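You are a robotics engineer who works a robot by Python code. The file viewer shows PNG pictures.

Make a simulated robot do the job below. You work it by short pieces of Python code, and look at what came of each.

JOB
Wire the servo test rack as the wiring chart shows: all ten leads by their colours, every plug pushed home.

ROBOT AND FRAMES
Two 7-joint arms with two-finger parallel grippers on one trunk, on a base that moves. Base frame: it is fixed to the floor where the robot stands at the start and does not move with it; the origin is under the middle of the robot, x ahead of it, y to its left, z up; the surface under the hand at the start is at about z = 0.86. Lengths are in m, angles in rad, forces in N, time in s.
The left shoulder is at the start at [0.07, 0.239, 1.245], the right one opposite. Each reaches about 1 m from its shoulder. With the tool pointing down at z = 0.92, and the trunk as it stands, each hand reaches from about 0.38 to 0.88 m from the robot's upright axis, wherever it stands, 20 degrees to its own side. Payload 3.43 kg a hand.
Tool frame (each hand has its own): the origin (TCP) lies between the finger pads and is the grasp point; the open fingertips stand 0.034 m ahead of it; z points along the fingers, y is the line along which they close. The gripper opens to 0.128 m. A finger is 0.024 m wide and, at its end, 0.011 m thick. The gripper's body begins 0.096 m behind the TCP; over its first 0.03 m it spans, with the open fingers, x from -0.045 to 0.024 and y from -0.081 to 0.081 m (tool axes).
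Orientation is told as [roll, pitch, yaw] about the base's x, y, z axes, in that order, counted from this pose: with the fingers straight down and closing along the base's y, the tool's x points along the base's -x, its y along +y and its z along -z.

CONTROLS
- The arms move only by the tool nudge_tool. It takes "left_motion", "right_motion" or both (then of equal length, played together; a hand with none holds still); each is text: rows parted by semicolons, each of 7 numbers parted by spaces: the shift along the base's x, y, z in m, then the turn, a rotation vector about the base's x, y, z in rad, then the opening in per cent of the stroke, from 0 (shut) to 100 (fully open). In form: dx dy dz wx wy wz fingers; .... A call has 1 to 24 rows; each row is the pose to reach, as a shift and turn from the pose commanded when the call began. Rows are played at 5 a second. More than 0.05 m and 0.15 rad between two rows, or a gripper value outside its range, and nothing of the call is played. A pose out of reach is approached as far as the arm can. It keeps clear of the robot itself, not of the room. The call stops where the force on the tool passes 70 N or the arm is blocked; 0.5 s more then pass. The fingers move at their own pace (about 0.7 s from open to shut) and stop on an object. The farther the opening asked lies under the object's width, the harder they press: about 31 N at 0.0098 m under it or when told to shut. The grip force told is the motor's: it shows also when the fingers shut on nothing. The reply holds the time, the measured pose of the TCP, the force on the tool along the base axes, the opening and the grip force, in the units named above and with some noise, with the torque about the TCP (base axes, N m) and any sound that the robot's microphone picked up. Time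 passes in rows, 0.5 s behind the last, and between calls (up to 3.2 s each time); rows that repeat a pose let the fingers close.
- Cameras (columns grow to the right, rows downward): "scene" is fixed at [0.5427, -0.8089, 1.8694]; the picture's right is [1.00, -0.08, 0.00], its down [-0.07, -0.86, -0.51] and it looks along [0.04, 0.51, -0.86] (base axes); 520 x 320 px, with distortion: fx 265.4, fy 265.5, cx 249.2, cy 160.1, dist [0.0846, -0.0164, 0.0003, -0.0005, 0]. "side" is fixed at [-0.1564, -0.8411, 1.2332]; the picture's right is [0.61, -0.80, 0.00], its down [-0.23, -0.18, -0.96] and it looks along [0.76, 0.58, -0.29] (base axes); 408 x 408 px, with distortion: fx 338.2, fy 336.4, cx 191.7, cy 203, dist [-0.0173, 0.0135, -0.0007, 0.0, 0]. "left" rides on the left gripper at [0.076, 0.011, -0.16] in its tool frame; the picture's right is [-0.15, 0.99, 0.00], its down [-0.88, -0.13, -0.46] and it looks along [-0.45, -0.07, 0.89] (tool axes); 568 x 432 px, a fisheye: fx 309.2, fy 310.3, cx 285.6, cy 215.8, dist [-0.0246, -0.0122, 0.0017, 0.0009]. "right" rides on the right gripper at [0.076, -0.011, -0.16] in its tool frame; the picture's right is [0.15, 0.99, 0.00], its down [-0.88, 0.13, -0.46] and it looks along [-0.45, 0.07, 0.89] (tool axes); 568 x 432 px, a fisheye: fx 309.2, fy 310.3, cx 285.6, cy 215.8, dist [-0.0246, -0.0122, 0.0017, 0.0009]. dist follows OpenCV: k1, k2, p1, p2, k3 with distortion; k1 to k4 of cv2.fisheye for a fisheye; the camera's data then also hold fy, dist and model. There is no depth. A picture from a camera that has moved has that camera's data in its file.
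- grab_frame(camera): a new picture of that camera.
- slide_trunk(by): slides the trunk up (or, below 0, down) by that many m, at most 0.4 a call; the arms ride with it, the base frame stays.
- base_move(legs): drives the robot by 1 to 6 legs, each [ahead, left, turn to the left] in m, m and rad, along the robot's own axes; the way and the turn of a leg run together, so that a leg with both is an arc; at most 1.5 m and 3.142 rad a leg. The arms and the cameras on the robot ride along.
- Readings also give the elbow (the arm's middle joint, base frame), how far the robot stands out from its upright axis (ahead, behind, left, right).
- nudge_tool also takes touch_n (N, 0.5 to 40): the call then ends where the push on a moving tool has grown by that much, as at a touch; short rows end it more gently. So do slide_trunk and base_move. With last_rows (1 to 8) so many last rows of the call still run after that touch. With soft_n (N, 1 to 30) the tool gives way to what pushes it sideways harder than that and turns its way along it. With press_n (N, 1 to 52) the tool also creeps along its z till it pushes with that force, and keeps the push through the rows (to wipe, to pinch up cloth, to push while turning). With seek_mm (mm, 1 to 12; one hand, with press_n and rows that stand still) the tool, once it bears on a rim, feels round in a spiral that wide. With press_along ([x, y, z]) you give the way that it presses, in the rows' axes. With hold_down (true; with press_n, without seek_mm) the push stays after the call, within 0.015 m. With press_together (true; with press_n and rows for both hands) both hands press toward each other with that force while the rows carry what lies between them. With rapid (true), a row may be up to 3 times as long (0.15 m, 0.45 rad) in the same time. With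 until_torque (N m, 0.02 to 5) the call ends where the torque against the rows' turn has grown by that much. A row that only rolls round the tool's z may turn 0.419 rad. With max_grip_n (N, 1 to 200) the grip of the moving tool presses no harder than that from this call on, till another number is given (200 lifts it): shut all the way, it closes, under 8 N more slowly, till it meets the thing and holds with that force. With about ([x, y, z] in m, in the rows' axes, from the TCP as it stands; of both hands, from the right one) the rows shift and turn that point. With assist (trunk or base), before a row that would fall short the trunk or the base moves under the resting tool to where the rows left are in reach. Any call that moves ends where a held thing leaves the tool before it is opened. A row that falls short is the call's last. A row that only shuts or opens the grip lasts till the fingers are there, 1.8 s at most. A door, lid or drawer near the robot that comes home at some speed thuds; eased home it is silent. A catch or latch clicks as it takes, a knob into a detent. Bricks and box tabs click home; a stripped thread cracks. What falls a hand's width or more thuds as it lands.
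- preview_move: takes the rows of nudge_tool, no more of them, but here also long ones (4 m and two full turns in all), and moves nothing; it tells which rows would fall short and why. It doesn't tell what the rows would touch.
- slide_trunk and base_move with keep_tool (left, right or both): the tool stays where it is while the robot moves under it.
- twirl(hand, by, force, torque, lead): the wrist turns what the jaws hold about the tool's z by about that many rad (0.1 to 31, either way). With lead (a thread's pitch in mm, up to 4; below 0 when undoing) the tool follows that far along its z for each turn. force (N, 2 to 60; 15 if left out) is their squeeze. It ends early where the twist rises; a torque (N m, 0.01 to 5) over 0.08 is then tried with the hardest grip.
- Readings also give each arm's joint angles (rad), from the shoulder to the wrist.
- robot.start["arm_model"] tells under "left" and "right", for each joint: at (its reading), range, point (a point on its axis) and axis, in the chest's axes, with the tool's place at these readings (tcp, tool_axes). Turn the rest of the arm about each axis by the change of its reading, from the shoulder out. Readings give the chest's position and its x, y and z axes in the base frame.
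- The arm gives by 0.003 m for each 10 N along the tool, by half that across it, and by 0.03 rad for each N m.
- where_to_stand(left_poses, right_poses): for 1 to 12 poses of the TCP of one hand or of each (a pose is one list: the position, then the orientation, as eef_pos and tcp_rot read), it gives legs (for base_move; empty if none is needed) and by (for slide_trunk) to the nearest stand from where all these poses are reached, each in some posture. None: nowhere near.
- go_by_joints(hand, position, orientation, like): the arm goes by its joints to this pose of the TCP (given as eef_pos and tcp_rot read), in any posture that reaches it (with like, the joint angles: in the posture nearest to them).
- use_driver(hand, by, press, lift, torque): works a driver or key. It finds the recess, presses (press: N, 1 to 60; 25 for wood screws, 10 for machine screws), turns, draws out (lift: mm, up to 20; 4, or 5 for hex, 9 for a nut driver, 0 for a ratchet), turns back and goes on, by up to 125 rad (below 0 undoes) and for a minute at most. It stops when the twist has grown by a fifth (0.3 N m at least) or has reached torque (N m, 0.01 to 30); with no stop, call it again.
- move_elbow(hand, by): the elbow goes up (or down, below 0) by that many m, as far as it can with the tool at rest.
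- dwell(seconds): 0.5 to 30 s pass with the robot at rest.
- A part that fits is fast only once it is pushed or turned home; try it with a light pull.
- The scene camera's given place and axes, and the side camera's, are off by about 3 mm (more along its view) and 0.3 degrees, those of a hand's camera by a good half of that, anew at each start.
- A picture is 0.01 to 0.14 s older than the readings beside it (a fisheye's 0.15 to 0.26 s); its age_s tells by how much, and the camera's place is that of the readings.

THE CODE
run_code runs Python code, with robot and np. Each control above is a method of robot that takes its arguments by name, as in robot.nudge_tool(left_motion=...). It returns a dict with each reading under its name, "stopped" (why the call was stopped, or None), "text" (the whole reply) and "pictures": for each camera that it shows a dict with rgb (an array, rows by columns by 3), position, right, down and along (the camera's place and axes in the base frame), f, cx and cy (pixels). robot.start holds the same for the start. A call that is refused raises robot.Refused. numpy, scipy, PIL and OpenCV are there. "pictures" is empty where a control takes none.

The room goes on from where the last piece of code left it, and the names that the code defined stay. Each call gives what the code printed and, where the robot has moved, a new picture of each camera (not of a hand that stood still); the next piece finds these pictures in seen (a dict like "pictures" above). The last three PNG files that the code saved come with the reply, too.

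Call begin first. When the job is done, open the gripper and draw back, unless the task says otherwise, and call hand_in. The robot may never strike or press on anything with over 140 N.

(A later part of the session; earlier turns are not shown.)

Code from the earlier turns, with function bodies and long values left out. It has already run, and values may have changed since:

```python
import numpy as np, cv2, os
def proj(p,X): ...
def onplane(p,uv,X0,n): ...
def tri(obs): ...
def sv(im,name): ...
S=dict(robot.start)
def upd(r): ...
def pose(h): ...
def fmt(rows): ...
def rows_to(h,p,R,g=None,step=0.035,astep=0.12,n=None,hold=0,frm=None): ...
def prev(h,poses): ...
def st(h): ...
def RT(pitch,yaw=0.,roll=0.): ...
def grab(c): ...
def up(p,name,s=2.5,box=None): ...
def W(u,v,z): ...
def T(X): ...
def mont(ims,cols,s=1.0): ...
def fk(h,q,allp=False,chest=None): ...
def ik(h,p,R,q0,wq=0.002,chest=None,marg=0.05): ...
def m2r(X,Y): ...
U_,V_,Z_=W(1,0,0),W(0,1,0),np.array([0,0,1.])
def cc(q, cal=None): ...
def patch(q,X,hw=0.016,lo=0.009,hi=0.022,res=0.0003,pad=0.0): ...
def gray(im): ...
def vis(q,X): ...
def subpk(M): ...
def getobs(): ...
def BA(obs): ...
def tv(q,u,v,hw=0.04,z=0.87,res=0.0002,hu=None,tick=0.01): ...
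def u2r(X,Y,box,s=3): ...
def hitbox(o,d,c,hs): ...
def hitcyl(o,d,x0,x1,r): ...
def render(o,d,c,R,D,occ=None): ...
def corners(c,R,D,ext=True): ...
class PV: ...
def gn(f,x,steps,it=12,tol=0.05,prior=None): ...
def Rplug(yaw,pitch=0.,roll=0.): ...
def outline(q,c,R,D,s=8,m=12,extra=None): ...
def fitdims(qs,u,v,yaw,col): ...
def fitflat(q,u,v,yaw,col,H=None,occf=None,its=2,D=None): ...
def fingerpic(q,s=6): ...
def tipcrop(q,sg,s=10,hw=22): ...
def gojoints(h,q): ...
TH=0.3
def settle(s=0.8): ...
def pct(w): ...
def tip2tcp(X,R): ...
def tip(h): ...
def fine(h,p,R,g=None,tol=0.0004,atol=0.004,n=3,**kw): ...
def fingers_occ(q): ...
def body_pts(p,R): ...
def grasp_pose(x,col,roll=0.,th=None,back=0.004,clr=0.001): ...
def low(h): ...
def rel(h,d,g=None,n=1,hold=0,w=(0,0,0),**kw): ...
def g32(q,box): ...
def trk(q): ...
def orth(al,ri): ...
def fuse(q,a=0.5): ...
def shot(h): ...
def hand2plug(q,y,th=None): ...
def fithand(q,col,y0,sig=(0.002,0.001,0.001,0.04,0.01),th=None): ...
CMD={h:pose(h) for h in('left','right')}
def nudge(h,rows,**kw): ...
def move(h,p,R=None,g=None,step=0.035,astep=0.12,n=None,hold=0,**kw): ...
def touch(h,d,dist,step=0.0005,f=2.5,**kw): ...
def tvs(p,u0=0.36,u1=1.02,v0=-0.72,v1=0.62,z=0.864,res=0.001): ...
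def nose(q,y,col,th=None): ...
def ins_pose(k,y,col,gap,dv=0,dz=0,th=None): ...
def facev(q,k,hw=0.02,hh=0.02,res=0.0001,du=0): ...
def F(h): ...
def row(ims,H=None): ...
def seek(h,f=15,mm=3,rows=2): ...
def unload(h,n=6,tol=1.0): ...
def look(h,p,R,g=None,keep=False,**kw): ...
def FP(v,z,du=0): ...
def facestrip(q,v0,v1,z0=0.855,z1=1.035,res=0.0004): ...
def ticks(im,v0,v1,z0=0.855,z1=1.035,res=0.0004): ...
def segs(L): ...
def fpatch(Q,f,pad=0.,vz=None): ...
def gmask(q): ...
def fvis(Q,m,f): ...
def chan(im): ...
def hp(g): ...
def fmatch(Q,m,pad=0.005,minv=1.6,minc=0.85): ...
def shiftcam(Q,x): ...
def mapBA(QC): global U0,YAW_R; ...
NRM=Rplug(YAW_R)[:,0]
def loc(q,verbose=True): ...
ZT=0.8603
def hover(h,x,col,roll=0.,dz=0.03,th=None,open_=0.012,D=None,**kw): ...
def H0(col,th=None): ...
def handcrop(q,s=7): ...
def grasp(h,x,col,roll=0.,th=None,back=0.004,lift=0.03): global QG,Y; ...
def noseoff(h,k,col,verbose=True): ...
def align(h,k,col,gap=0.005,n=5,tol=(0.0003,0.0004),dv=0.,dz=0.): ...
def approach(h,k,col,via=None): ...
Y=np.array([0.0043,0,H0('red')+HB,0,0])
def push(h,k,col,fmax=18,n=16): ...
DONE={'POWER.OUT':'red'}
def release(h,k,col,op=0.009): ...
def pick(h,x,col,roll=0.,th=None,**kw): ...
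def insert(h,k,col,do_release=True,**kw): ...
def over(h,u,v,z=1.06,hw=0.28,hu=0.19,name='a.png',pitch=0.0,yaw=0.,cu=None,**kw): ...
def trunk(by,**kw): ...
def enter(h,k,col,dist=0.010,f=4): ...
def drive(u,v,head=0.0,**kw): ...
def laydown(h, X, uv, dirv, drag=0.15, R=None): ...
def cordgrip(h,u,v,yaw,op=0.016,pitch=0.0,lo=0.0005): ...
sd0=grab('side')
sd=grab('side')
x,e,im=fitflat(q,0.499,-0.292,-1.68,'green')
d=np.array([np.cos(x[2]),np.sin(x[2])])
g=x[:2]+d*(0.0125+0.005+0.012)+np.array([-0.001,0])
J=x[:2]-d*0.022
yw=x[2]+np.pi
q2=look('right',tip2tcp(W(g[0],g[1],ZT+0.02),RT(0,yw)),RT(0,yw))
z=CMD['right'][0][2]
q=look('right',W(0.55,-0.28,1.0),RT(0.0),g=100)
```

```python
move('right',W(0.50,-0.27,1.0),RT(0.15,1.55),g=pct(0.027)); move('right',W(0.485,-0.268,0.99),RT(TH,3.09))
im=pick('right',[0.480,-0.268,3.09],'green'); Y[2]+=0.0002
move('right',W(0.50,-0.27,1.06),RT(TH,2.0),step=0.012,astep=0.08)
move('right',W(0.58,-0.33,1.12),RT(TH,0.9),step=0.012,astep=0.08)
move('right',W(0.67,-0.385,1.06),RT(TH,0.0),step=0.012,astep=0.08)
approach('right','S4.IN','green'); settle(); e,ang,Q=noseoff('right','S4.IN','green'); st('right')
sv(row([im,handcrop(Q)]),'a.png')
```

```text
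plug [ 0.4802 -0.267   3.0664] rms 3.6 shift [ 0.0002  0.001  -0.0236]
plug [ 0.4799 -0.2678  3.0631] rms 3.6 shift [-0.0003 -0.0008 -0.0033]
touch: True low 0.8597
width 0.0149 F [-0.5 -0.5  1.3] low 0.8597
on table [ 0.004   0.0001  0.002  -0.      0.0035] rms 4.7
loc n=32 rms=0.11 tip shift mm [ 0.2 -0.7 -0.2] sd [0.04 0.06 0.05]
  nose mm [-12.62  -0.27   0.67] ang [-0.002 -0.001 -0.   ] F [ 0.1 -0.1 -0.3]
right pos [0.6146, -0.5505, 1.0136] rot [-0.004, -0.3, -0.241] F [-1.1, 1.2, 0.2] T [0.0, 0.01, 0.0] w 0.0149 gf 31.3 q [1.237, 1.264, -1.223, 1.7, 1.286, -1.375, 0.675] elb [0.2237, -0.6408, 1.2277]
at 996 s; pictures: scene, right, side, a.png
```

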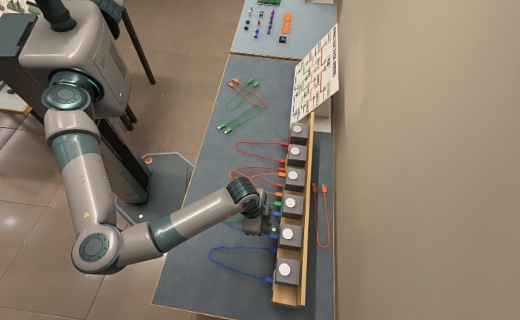

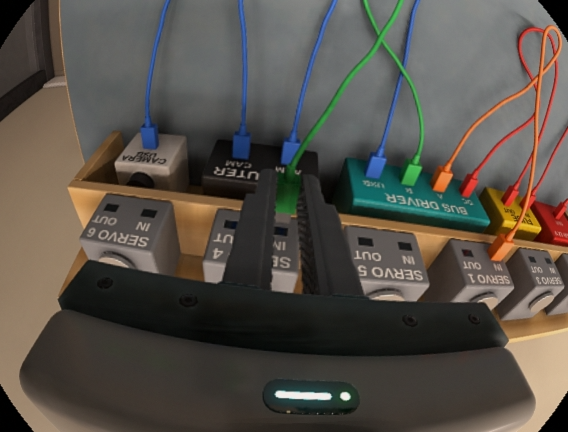

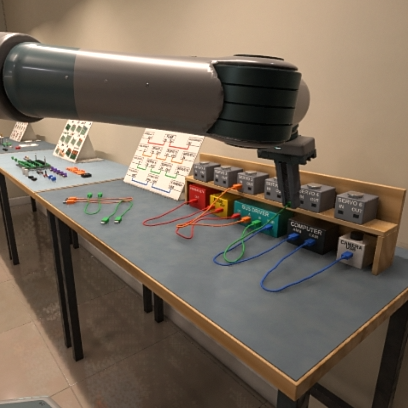

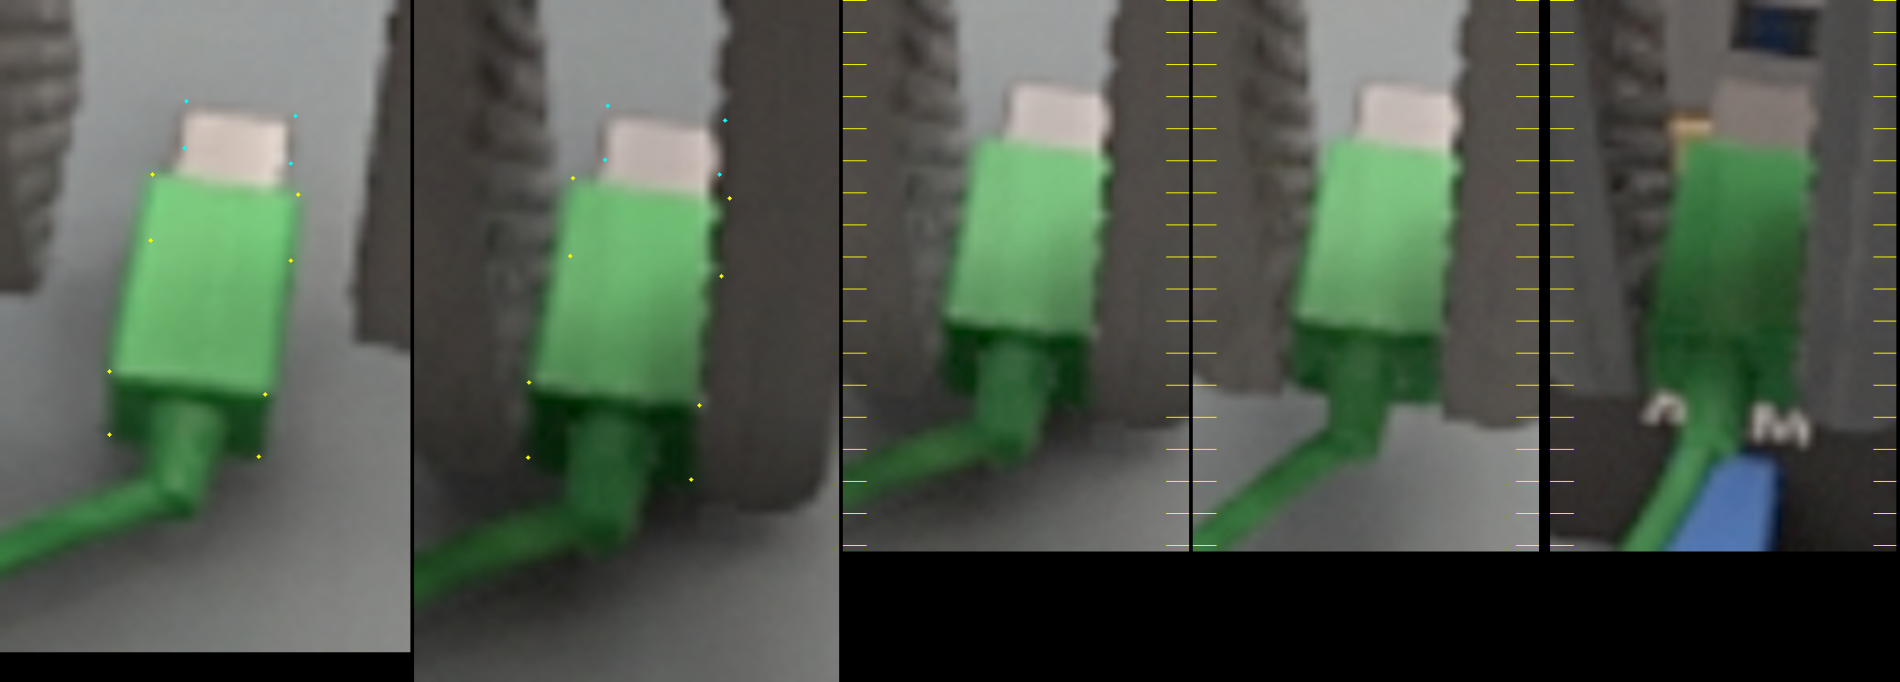

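```python
sv(insert('right','S4.IN','green',tol=(0.0004,0.0005)),'b.png')
if 'S4.IN' in DONE:
    rel('right',0.03*Z_-0.04*NRM,n=3)
    move('right',W(0.60,-0.3,1.14),RT(0.1,0.0),g=100); move('right',W(0.56,-0.1,1.14),RT(0.0,0.0))
    drive(0.0,0.36)
    q=look('right',W(0.57,0.27,1.04),RT(0.0,0.0))
    sv(tv(q,0.55,0.25,0.22,z=0.866,res=0.0003,hu=0.15,tick=0.02),'a.png')
```

```text
loc n=32 rms=0.11 tip shift mm [ 0.1 -0.7 -0.2] sd [0.04 0.06 0.05]
  nose mm [-12.68  -0.25   0.72] ang [-0.001 -0.001 -0.   ] F [0.1 0.1 0.1]
loc n=35 rms=0.11 tip shift mm [-0.2 -0.2 -0.3] sd [0.04 0.04 0.04]
  nose mm [-4.67  0.02  0.02] ang [-0.002 -0.001 -0.   ] F [0.3 0.2 0.1]
enter stopped: True None
loc n=34 rms=0.11 tip shift mm [-0.1  0.1  0.1] sd [0.04 0.04 0.04]
  nose mm [ 1.71  0.24 -0.12] ang [-0.002 -0.003 -0.001] F [-0.5 -0.4  1.4]
  nose [ 2.23  0.2  -0.09] [-0.9 -0.   0.6]
  nose [ 2.94  0.01 -0.09] [-2.4 -0.7  0.7]
  nose [ 3.98  0.01 -0.08] [-3.4 -0.7  0.2]
  push 0 [7.  1.3 0. ] [-2.8 -1.1  2.2]
  push 1 [7.5 0.5 0.3] [-4.1 -0.9  1.4]
  push 2 [ 8.   0.2 -1.4] [-7.1 -1.   1.6]
  push 3 [ 8.6 -0.2 -0.6] [-9.3 -0.   2.4]
  push 4 [ 9.1 -0.4 -0.7] [-10.4  -0.    2.4]
  push 5 [11.9  0.3 -0.4] [-8.2 -0.9  2.2]
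>> heard: snap
  push 6 [13.6  0.5  0.1] [-8.4 -0.3  2. ]
  push 7 [13.6  0.6  0.1] [-10.6   0.2   2.2]
  push 8 [13.7  0.4  0.1] [-16.    0.4   2.3]
loc n=34 rms=0.12 tip shift mm [-0.2 -0.4  0.2] sd [0.03 0.04 0.04]
  nose mm [13.08  0.02 -0.16] ang [-0.003  0.013  0.   ] F [-16.    0.4   2.3]
loc n=35 rms=0.11 tip shift mm [-0.3 -0.   0.5] sd [0.03 0.04 0.04]
  nose mm [13.05  0.02 -0.08] ang [-0.001 -0.002  0.   ] F [ 0.1  0.4 -0.2]
  pull [ 4.9  0.2 -0.1] gave 0.02 mm
  rest [-0.9  0.4  0.7]
  open 0.0241 [-0.4  0.1  0. ]
base uv [0.0003 0.3632] heading 0.002
at 1033 s; pictures: scene, right, left, side, b.png, a.png
```

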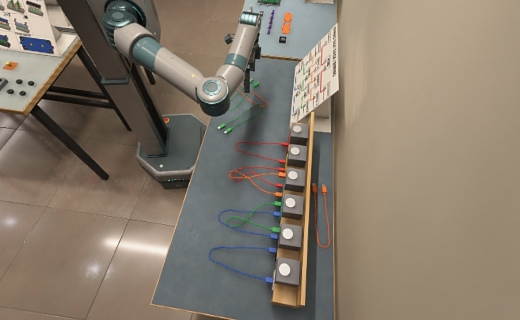

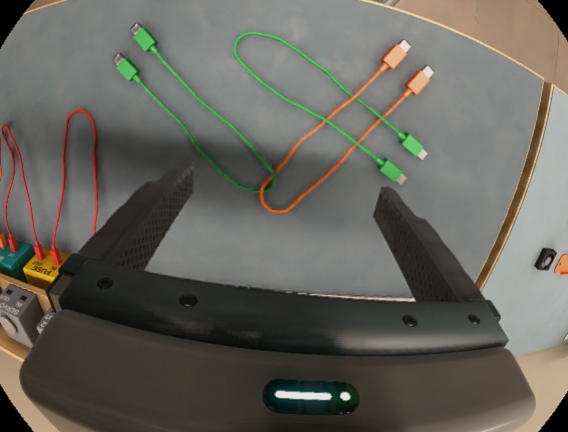

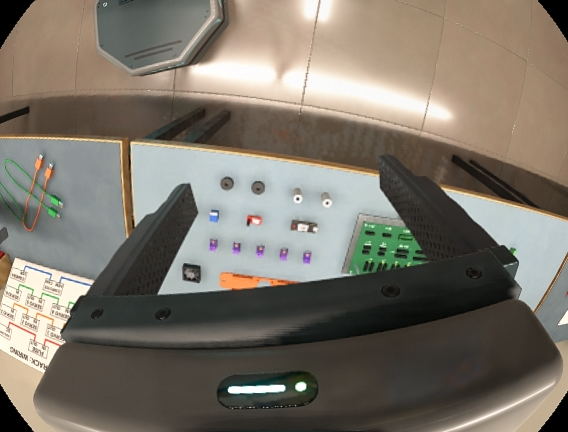

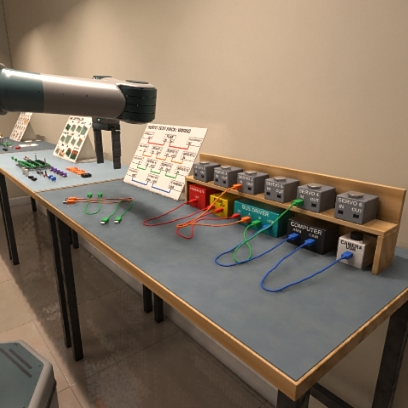

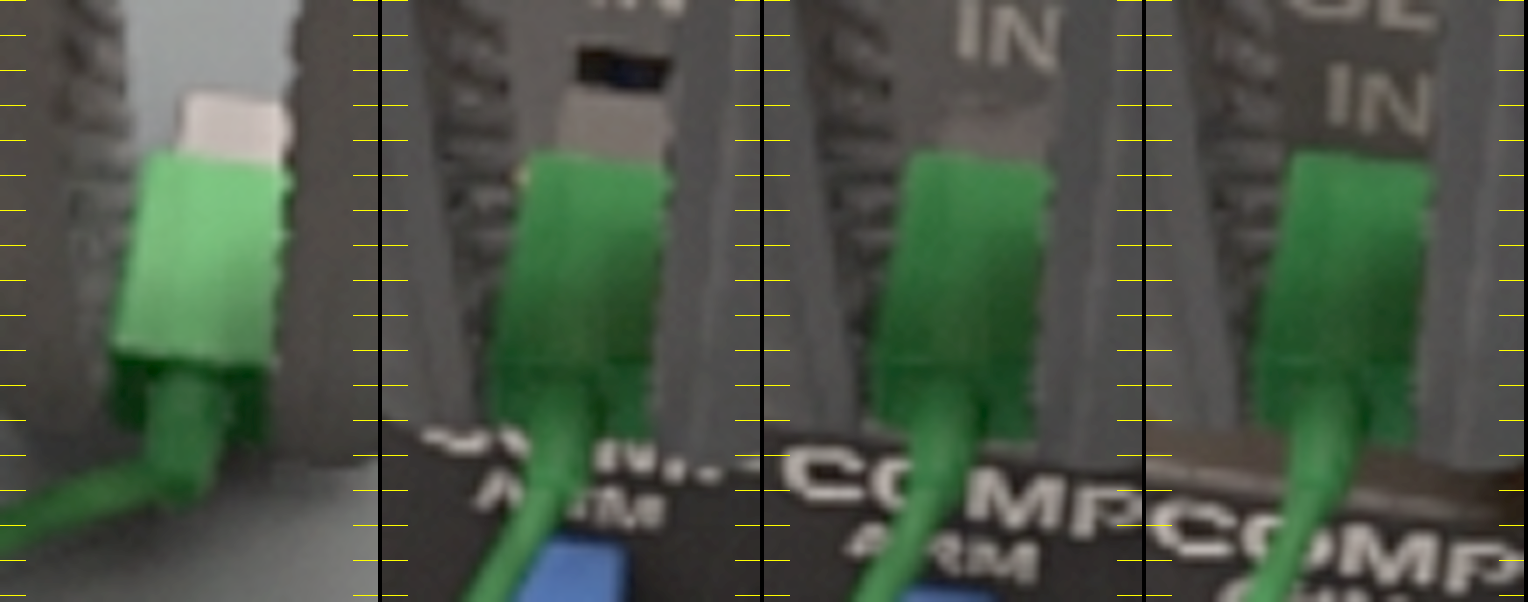

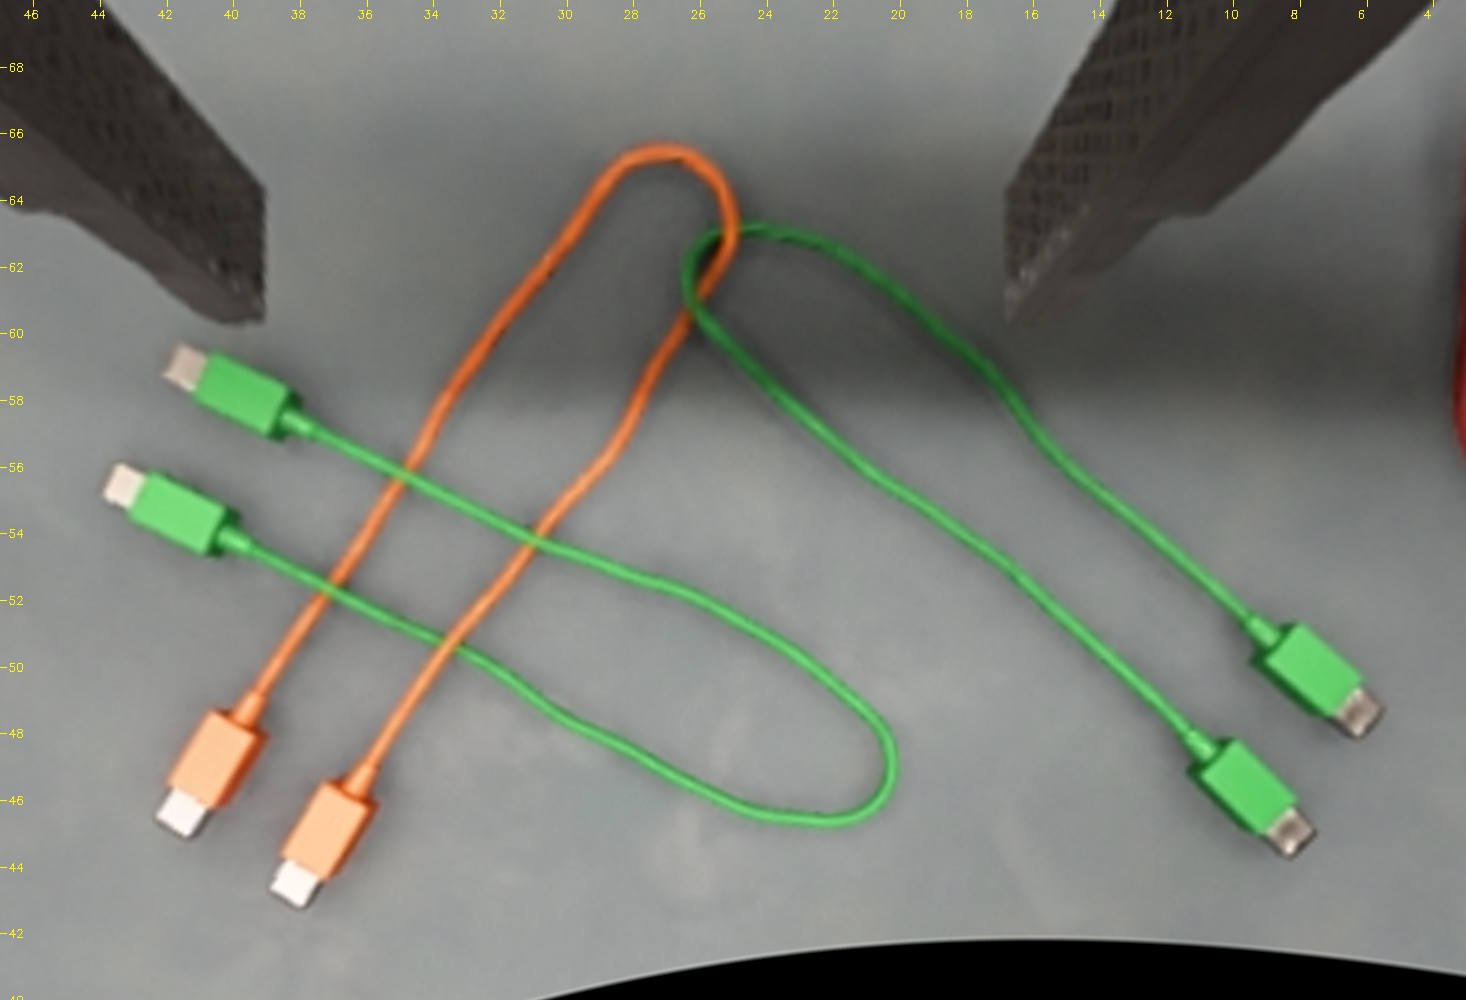

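```python
move('right',W(0.58,0.39,1.0),RT(TH,1.13),g=pct(0.027))
im=pick('right',[0.583,0.396,1.13],'green'); Y[2]+=0.0002; sv(im,'b.png')
move('right',W(0.56,0.34,1.0),RT(TH,1.13),step=0.01)
move('right',W(0.52,0.22,1.10),RT(TH,0.7),step=0.008)
sd0=grab('side')
move('right',W(0.53,0.14,1.22),RT(TH,0.0),step=0.007,hold=2); settle(0.8); st('right')
sd=grab('side'); sc=grab('scene')
sv(row([cv2.resize(s['rgb'][120:250,40:200],None,fx=5,fy=5,interpolation=cv2.INTER_CUBIC) for s in(sd0,sd)]),'a.png')
```

```text
plug [0.5826 0.3967 1.1062] rms 2.1 shift [-0.0004  0.0007 -0.0238]
plug [0.5808 0.3973 1.1183] rms 2.2 shift [-0.0018  0.0007  0.0121]
touch: True low 0.8593
width 0.0147 F [ 0.2 -0.1 -0.3] low 0.8595
on table [ 0.0059 -0.      0.002  -0.      0.0037] rms 2.9
right pos [0.5483, 0.0087, 1.2214] rot [-0.005, -0.304, -0.24] F [0.2, -0.5, -1.0] T [0.02, 0.01, 0.01] w 0.0147 gf 30.9 q [1.754, 1.145, -1.169, 2.323, 1.714, -1.888, 1.414] elb [0.3575, -0.264, 1.3188]
at 1061 s; pictures: scene, right, side, b.png, a.png
```

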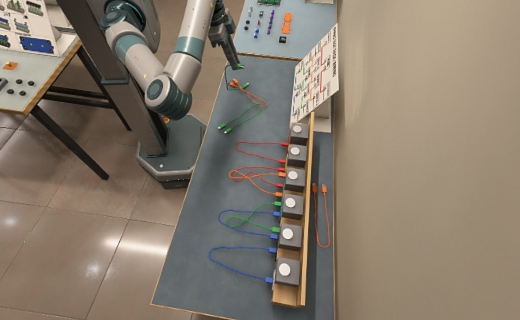

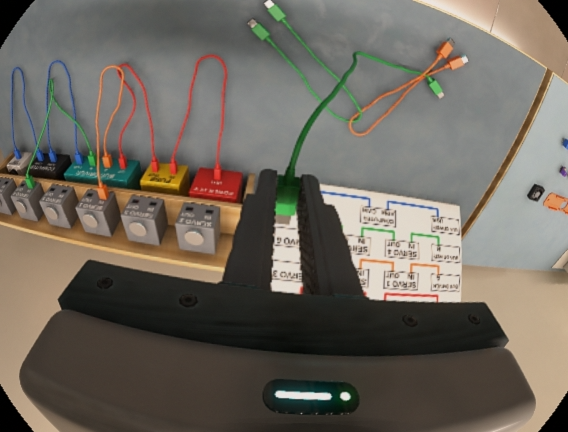

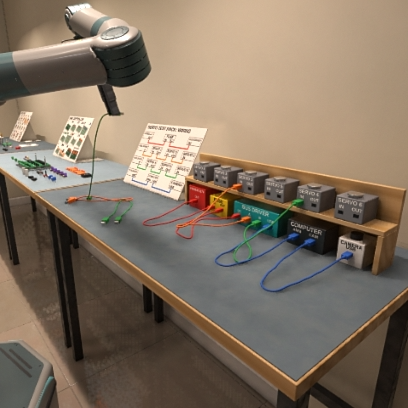

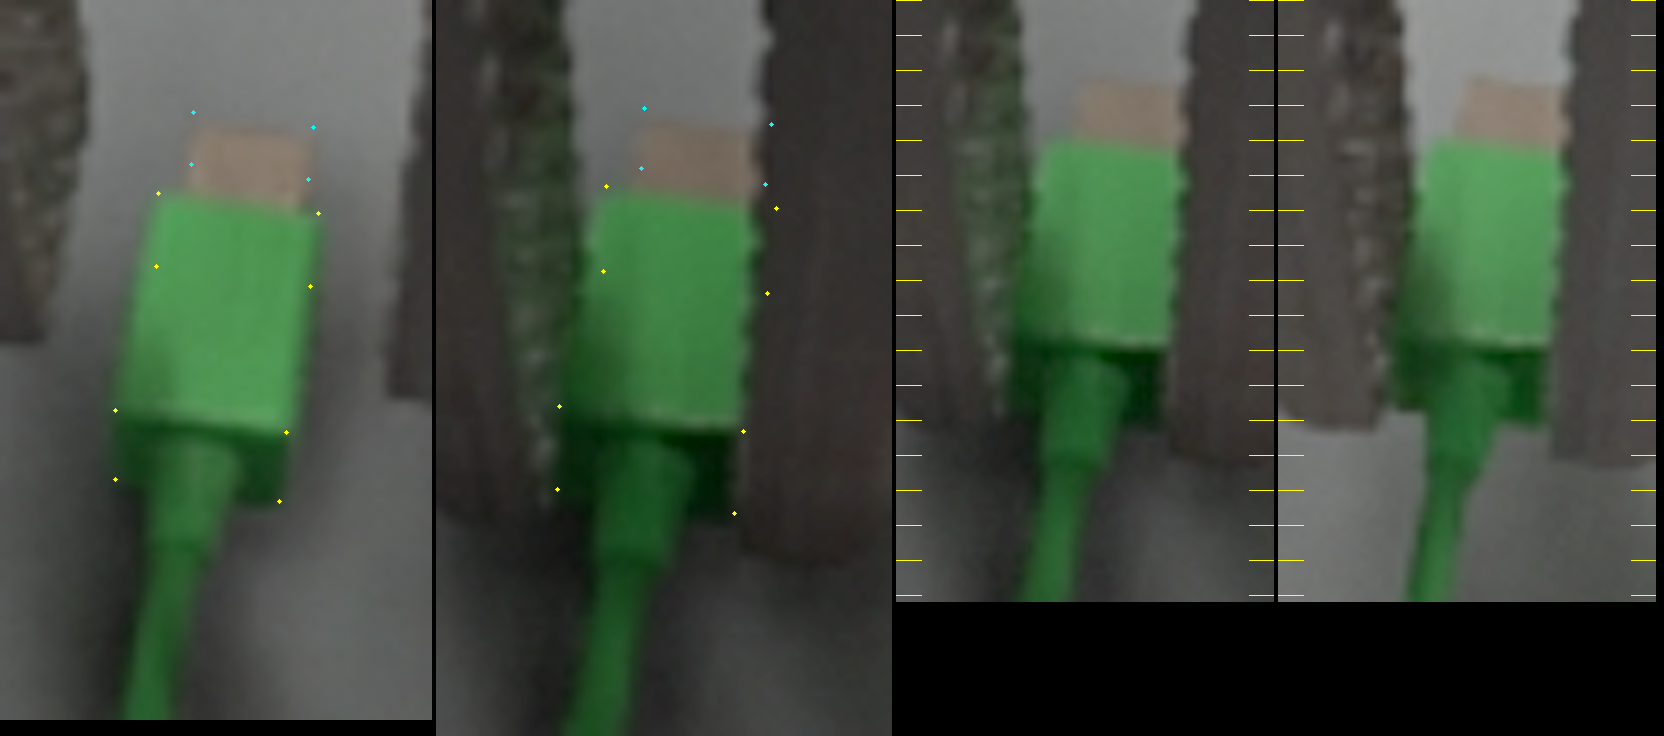

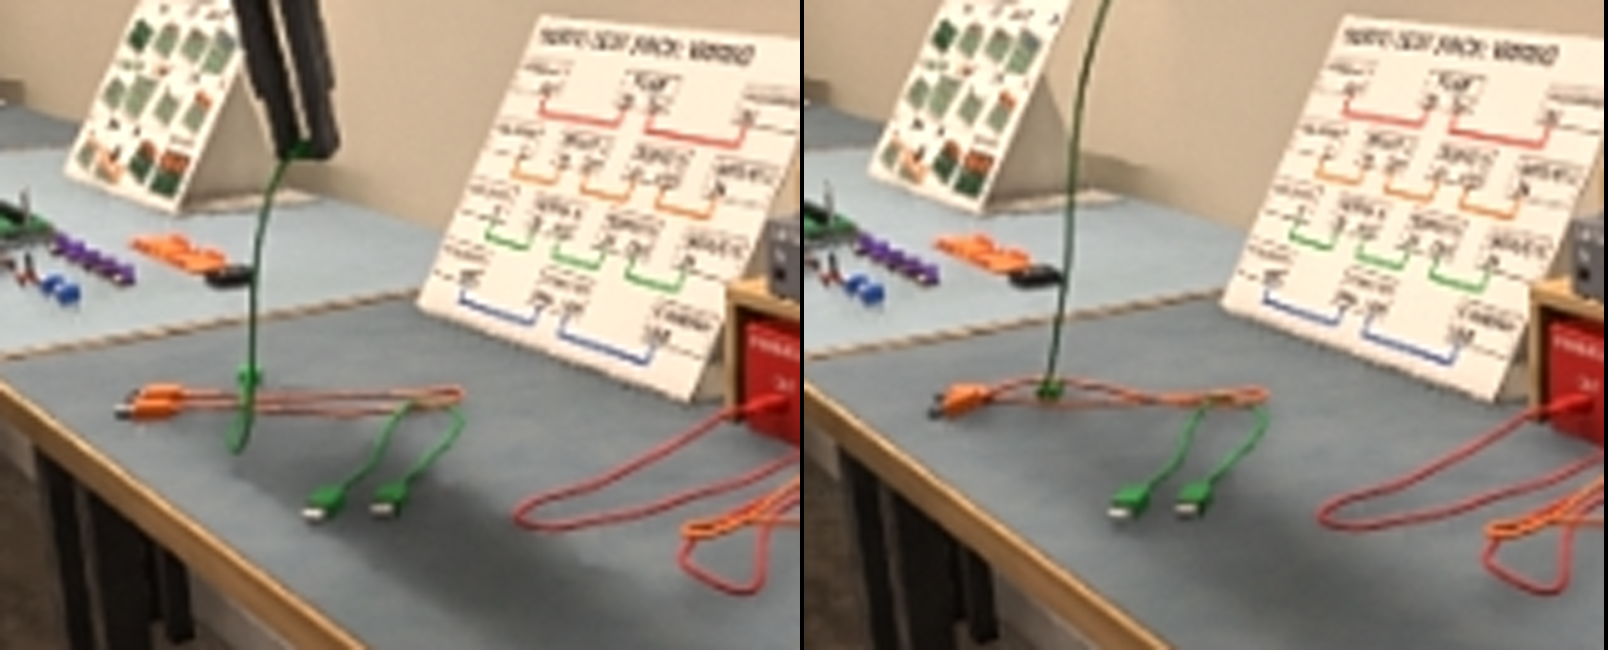

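```python
move('right',W(0.56,0.20,1.30),RT(0.5,0.0),step=0.006,hold=2); settle(0.5); sd0=grab('side')
trunk(0.05); settle(0.5); sd1=grab('side'); trunk(0.07); settle(1.5); st('right')
sd=grab('side'); sc=grab('scene')
sv(row([cv2.resize(s['rgb'][130:240,50:170],None,fx=5,fy=5,interpolation=cv2.INTER_CUBIC) for s in(sd0,sd1,sd)]),'a.png')
```

```text
right pos [0.593, 0.0587, 1.4202] rot [-0.005, -0.501, -0.243] F [-0.1, -0.1, -0.1] T [0.02, -0.04, 0.01] w 0.0147 gf 30.5 q [2.131, 0.974, -1.461, 2.238, 1.67, -1.794, 1.484] elb [0.3872, -0.225, 1.5313]
at 1073 s; pictures: scene, right, left, side, a.png
```

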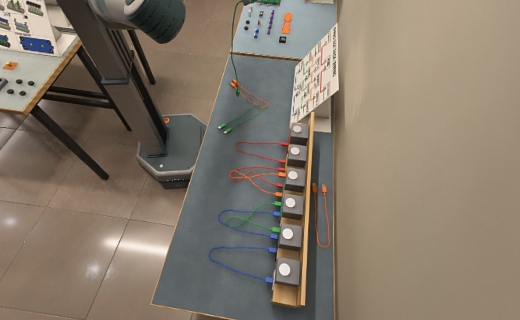

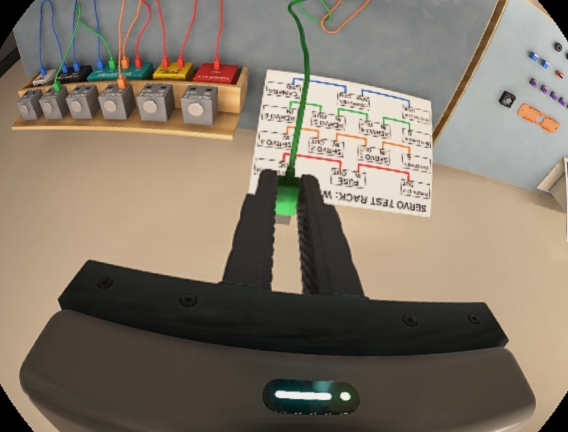

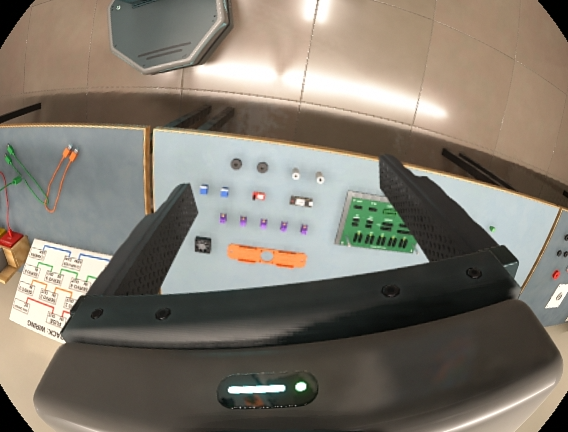

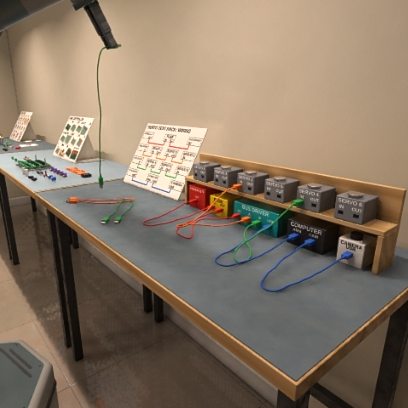

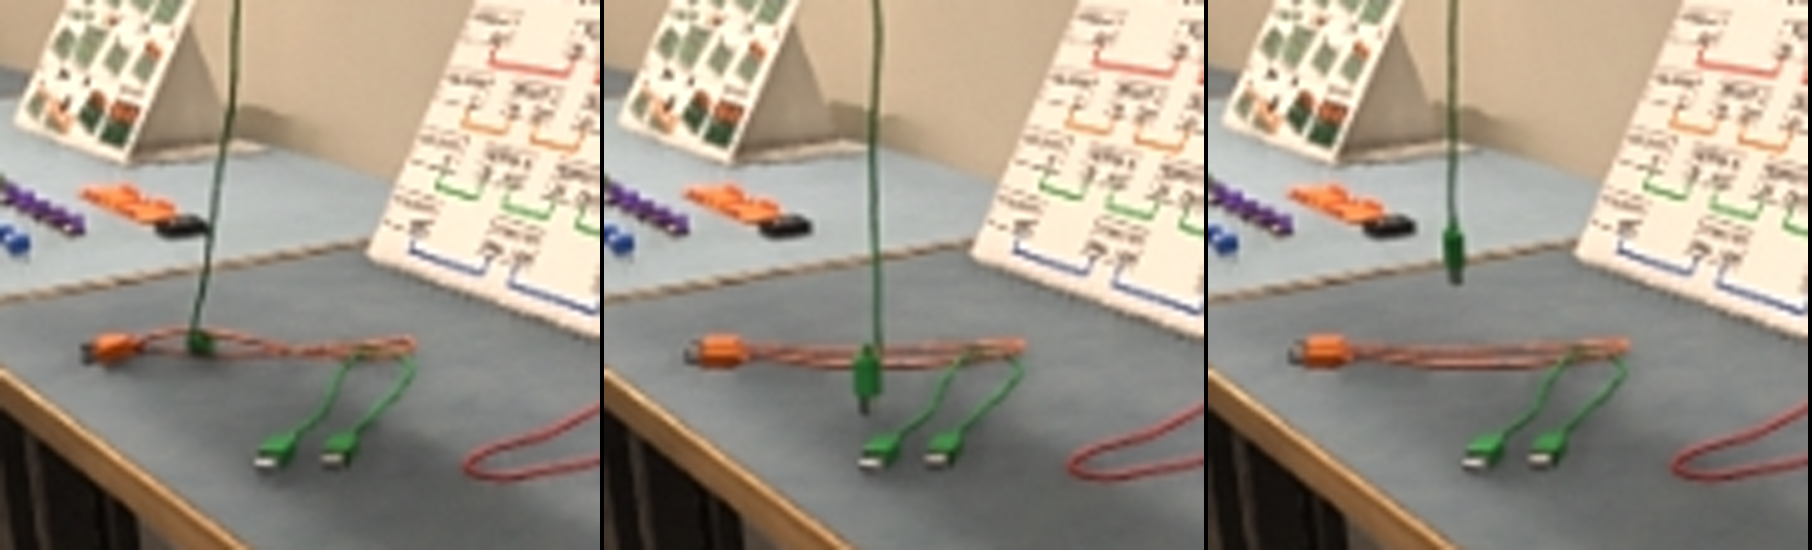

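```python
X,e=tri([(sd,(101,181)),(sc,(236,84))]); print(T(X),e,T(X)-T(CMD['right'][0]))
drive(0.0,0.0); settle(2.5); st('right')
sd=grab('side'); sc=grab('scene')
p=T(CMD['right'][0]); g=W(*(p+np.array([-0.05,0,-0.46])))
def cropat(s,X,hw=25,sc_=10):
    c=proj(s,X)[0].round().astype(int); im=cv2.resize(s['rgb'][c[1]-hw:c[1]+hw,c[0]-hw:c[0]+hw],None,fx=sc_,fy=sc_,interpolation=cv2.INTER_CUBIC); print('crop origin',c-hw); return im
sv(row([cropat(sd,g),cropat(sc,g)]),'a.png')
```

```text
[0.5158 0.2579 0.9682] [0.01709827248469836, 0.017098272484698394] [-0.0448  0.0572 -0.4509]
base uv [0.0013 0.0015] heading 0.003
right pos [0.5049, -0.2897, 1.4213] rot [-0.005, -0.501, -0.243] F [-0.2, 0.2, -0.7] T [-0.03, 0.0, 0.02] w 0.0147 gf 30.9 q [2.133, 0.974, -1.459, 2.238, 1.674, -1.796, 1.485] elb [0.2972, -0.5736, 1.5339]
crop origin [137 184]
crop origin [192 139]
at 1082 s; pictures: scene, right, left, side, a.png
```

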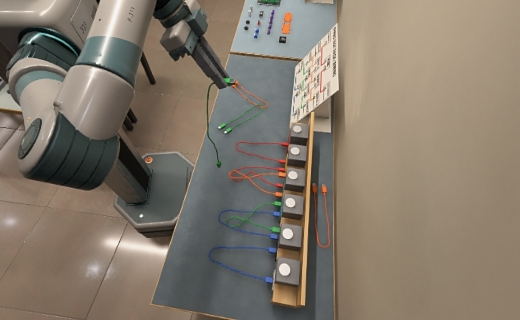

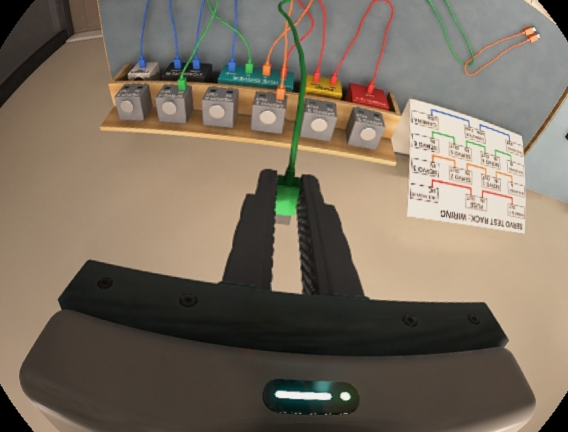

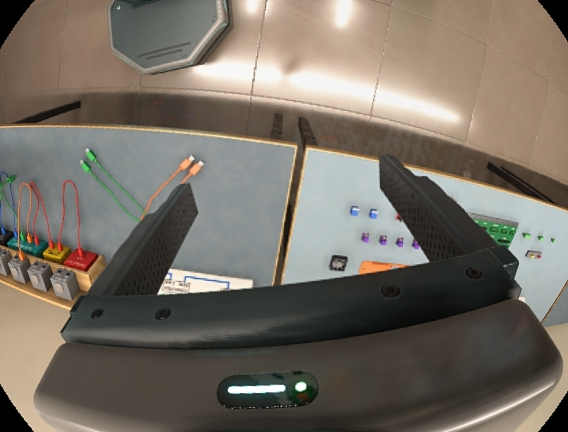

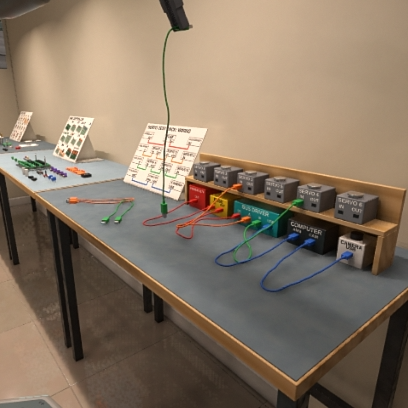

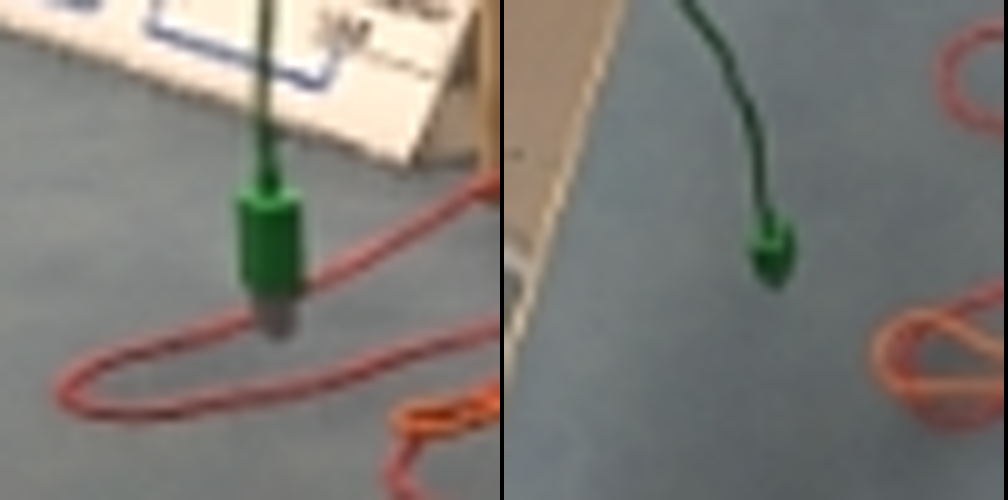

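```python
X,e=tri([(sd,(163.5,207.8)),(sc,(218.3,164.2))]); X=T(X); print(X,e)
dz=laydown('right',X,(0.465,-0.14),(0.25,-1),drag=0.17)
sd1=grab('side'); trunk(-(0.12-dz))
move('right',W(0.62,-0.42,1.16),RT(0.3,0.0),step=0.01)
move('right',W(0.68,-0.49,1.06),RT(0.3,0.0),step=0.01)
approach('right','S6.IN','green'); settle(0.8); st('right')
sd=grab('side'); e,ang,Q=noseoff('right','S6.IN','green')
sv(row([cv2.resize(s['rgb'][180:320,120:300],None,fx=4,fy=4,interpolation=cv2.INTER_CUBIC) for s in(sd1,sd)]+[handcrop(Q)]),'b.png')
```

```text
[ 0.5147 -0.1608  0.9638] [0.0012522693670698666, 0.0012522693670698316]
right pos [0.5881, -0.6514, 1.0124] rot [0.0, -0.299, -0.247] F [-0.7, -0.7, -0.4] T [0.02, 0.03, -0.01] w 0.0147 gf 30.7 q [1.593, 1.391, -1.684, 1.541, 1.454, -1.203, 0.429] elb [0.1808, -0.6541, 1.2676]
loc n=20 rms=0.10 tip shift mm [0.  0.2 0.2] sd [0.12 0.07 0.11]
  nose mm [-12.36  -0.    -0.5 ] ang [ 0.001  0.002 -0.005] F [-0.2 -0.3 -0.4]
at 1108 s; pictures: scene, right, left, side, b.png
```

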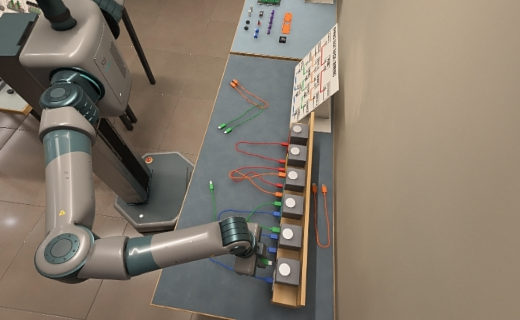

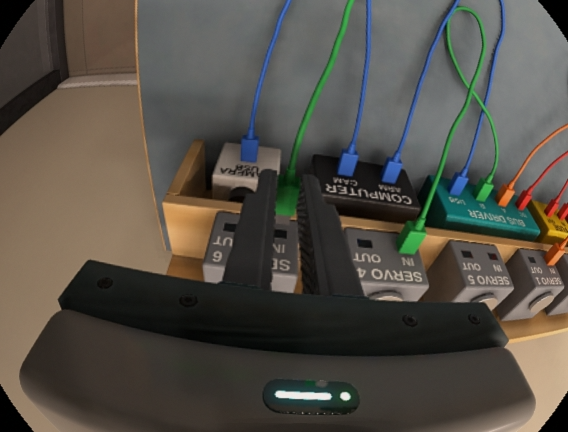

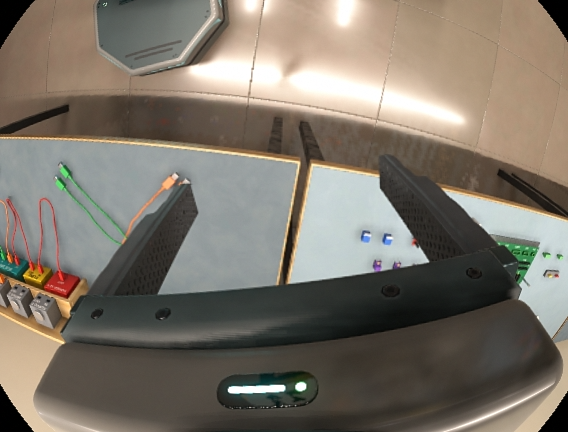

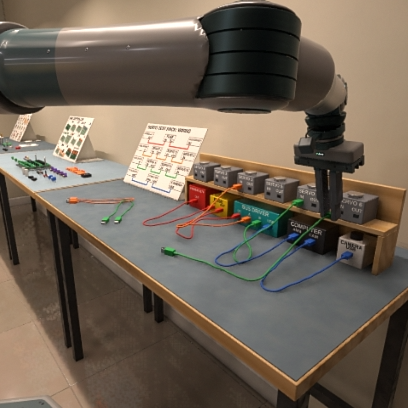

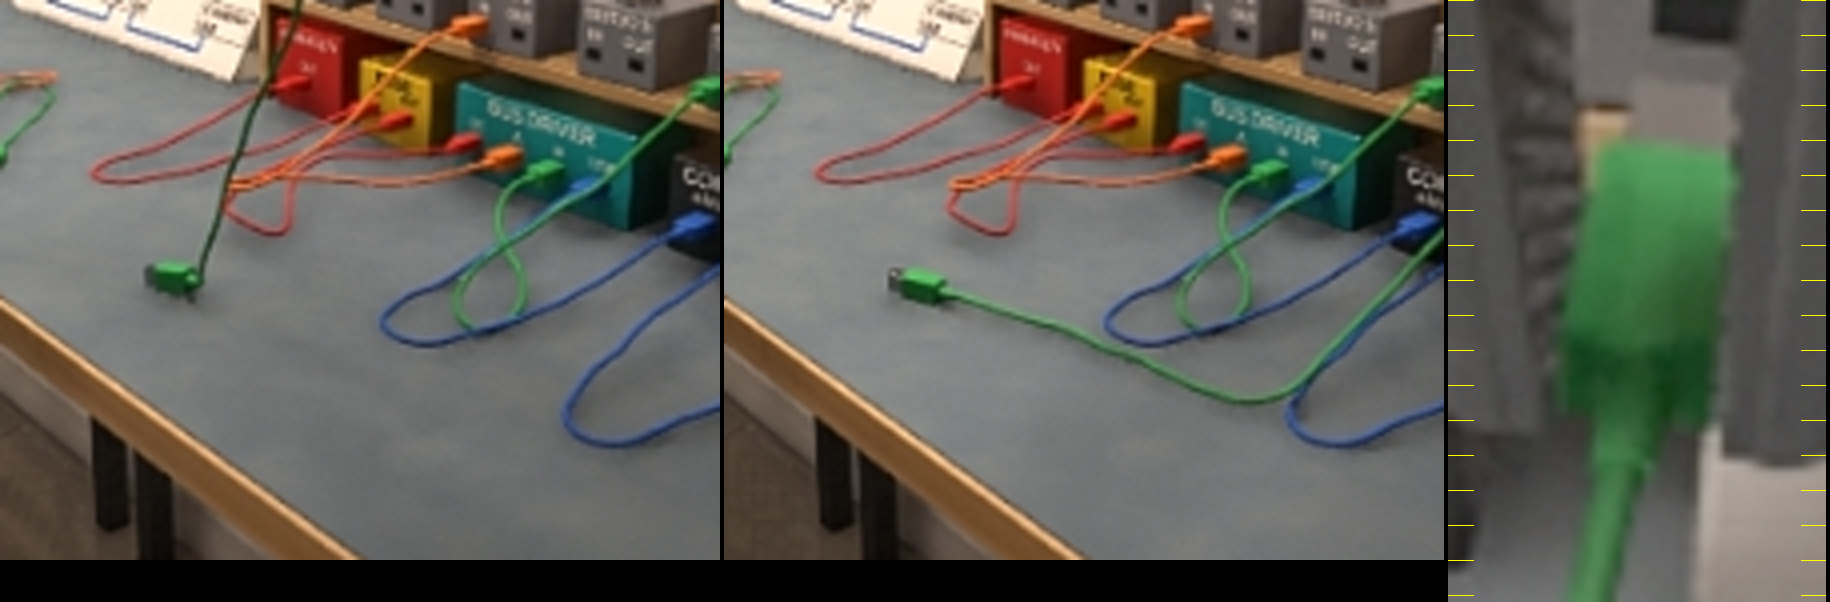

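```python
sv(insert('right','S6.IN','green',tol=(0.0004,0.0005)),'b.png')
if 'S6.IN' in DONE:
    rel('right',0.03*Z_-0.04*NRM,n=3)
    move('right',W(0.60,-0.35,1.10),RT(0.1))
    q=look('right',W(0.54,-0.22,0.98),RT(0.0),g=100)
    sv(tv(q,0.51,-0.24,0.15,z=0.866,res=0.0003,hu=0.09,tick=0.02),'a.png')
```

```text
loc n=20 rms=0.11 tip shift mm [-0.   0.2  0.2] sd [0.12 0.07 0.11]
  nose mm [-12.34   0.02  -0.49] ang [ 0.001  0.002 -0.005] F [-0.1  0.2 -0.7]
loc n=21 rms=0.10 tip shift mm [-1.1 -0.1 -0.2] sd [0.11 0.06 0.1 ]
  nose mm [-5.07  0.23 -0.12] ang [ 0.001  0.001 -0.005] F [ 0.   0.2 -0.2]
enter stopped: False None
loc n=23 rms=0.10 tip shift mm [-0.3 -0.5 -0. ] sd [0.09 0.05 0.08]
  nose mm [ 4.05  0.14 -0.28] ang [ 0.     0.005 -0.007] F [-2.2 -1.2 -0.2]
  push 0 [6.1 0.  0.1] [-3.8 -0.7  0.3]
  push 1 [ 7.  -0.4 -0.4] [-3.  -1.2  0.2]
  push 2 [ 7.2 -0.4  0.1] [-5.  -0.6  0.3]
  push 3 [ 9.5  0.1 -1.2] [-7.6 -0.8  0.1]
  push 4 [11.2 -0.6 -1.2] [-9.5 -0.7  0.8]
>> heard: snap
  push 5 [12.  -1.1 -1.2] [-9.2 -0.5 -0.1]
  push 6 [12.5  0.1 -1.1] [-8.6  0.1 -2. ]
  push 7 [13.7  0.4 -0.8] [-9.6 -0.1 -0.8]
  push 8 [13.8  0.4 -0.8] [-13.6   1.1   0.4]
  push 9 [13.7  0.2 -0.9] [-15.9   1.3  -0.1]
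loc n=21 rms=0.09 tip shift mm [0.1 0.4 0.3] sd [0.09 0.05 0.08]
  nose mm [13.45 -0.02 -0.49] ang [ 0.002  0.018 -0.004] F [-15.9   1.3  -0.1]
loc n=22 rms=0.10 tip shift mm [-0.4 -0.   0.4] sd [0.09 0.05 0.08]
  nose mm [13.47  0.   -0.4 ] ang [ 0.002 -0.    -0.003] F [-0.2  0.2  0.6]
  pull [4.6 0.  0.3] gave 0.02 mm
  rest [-1.2  1.3 -1.4]
  open 0.0238 [-0.6  0.2 -0.4]
at 1142 s; pictures: scene, right, side, b.png, a.png
```

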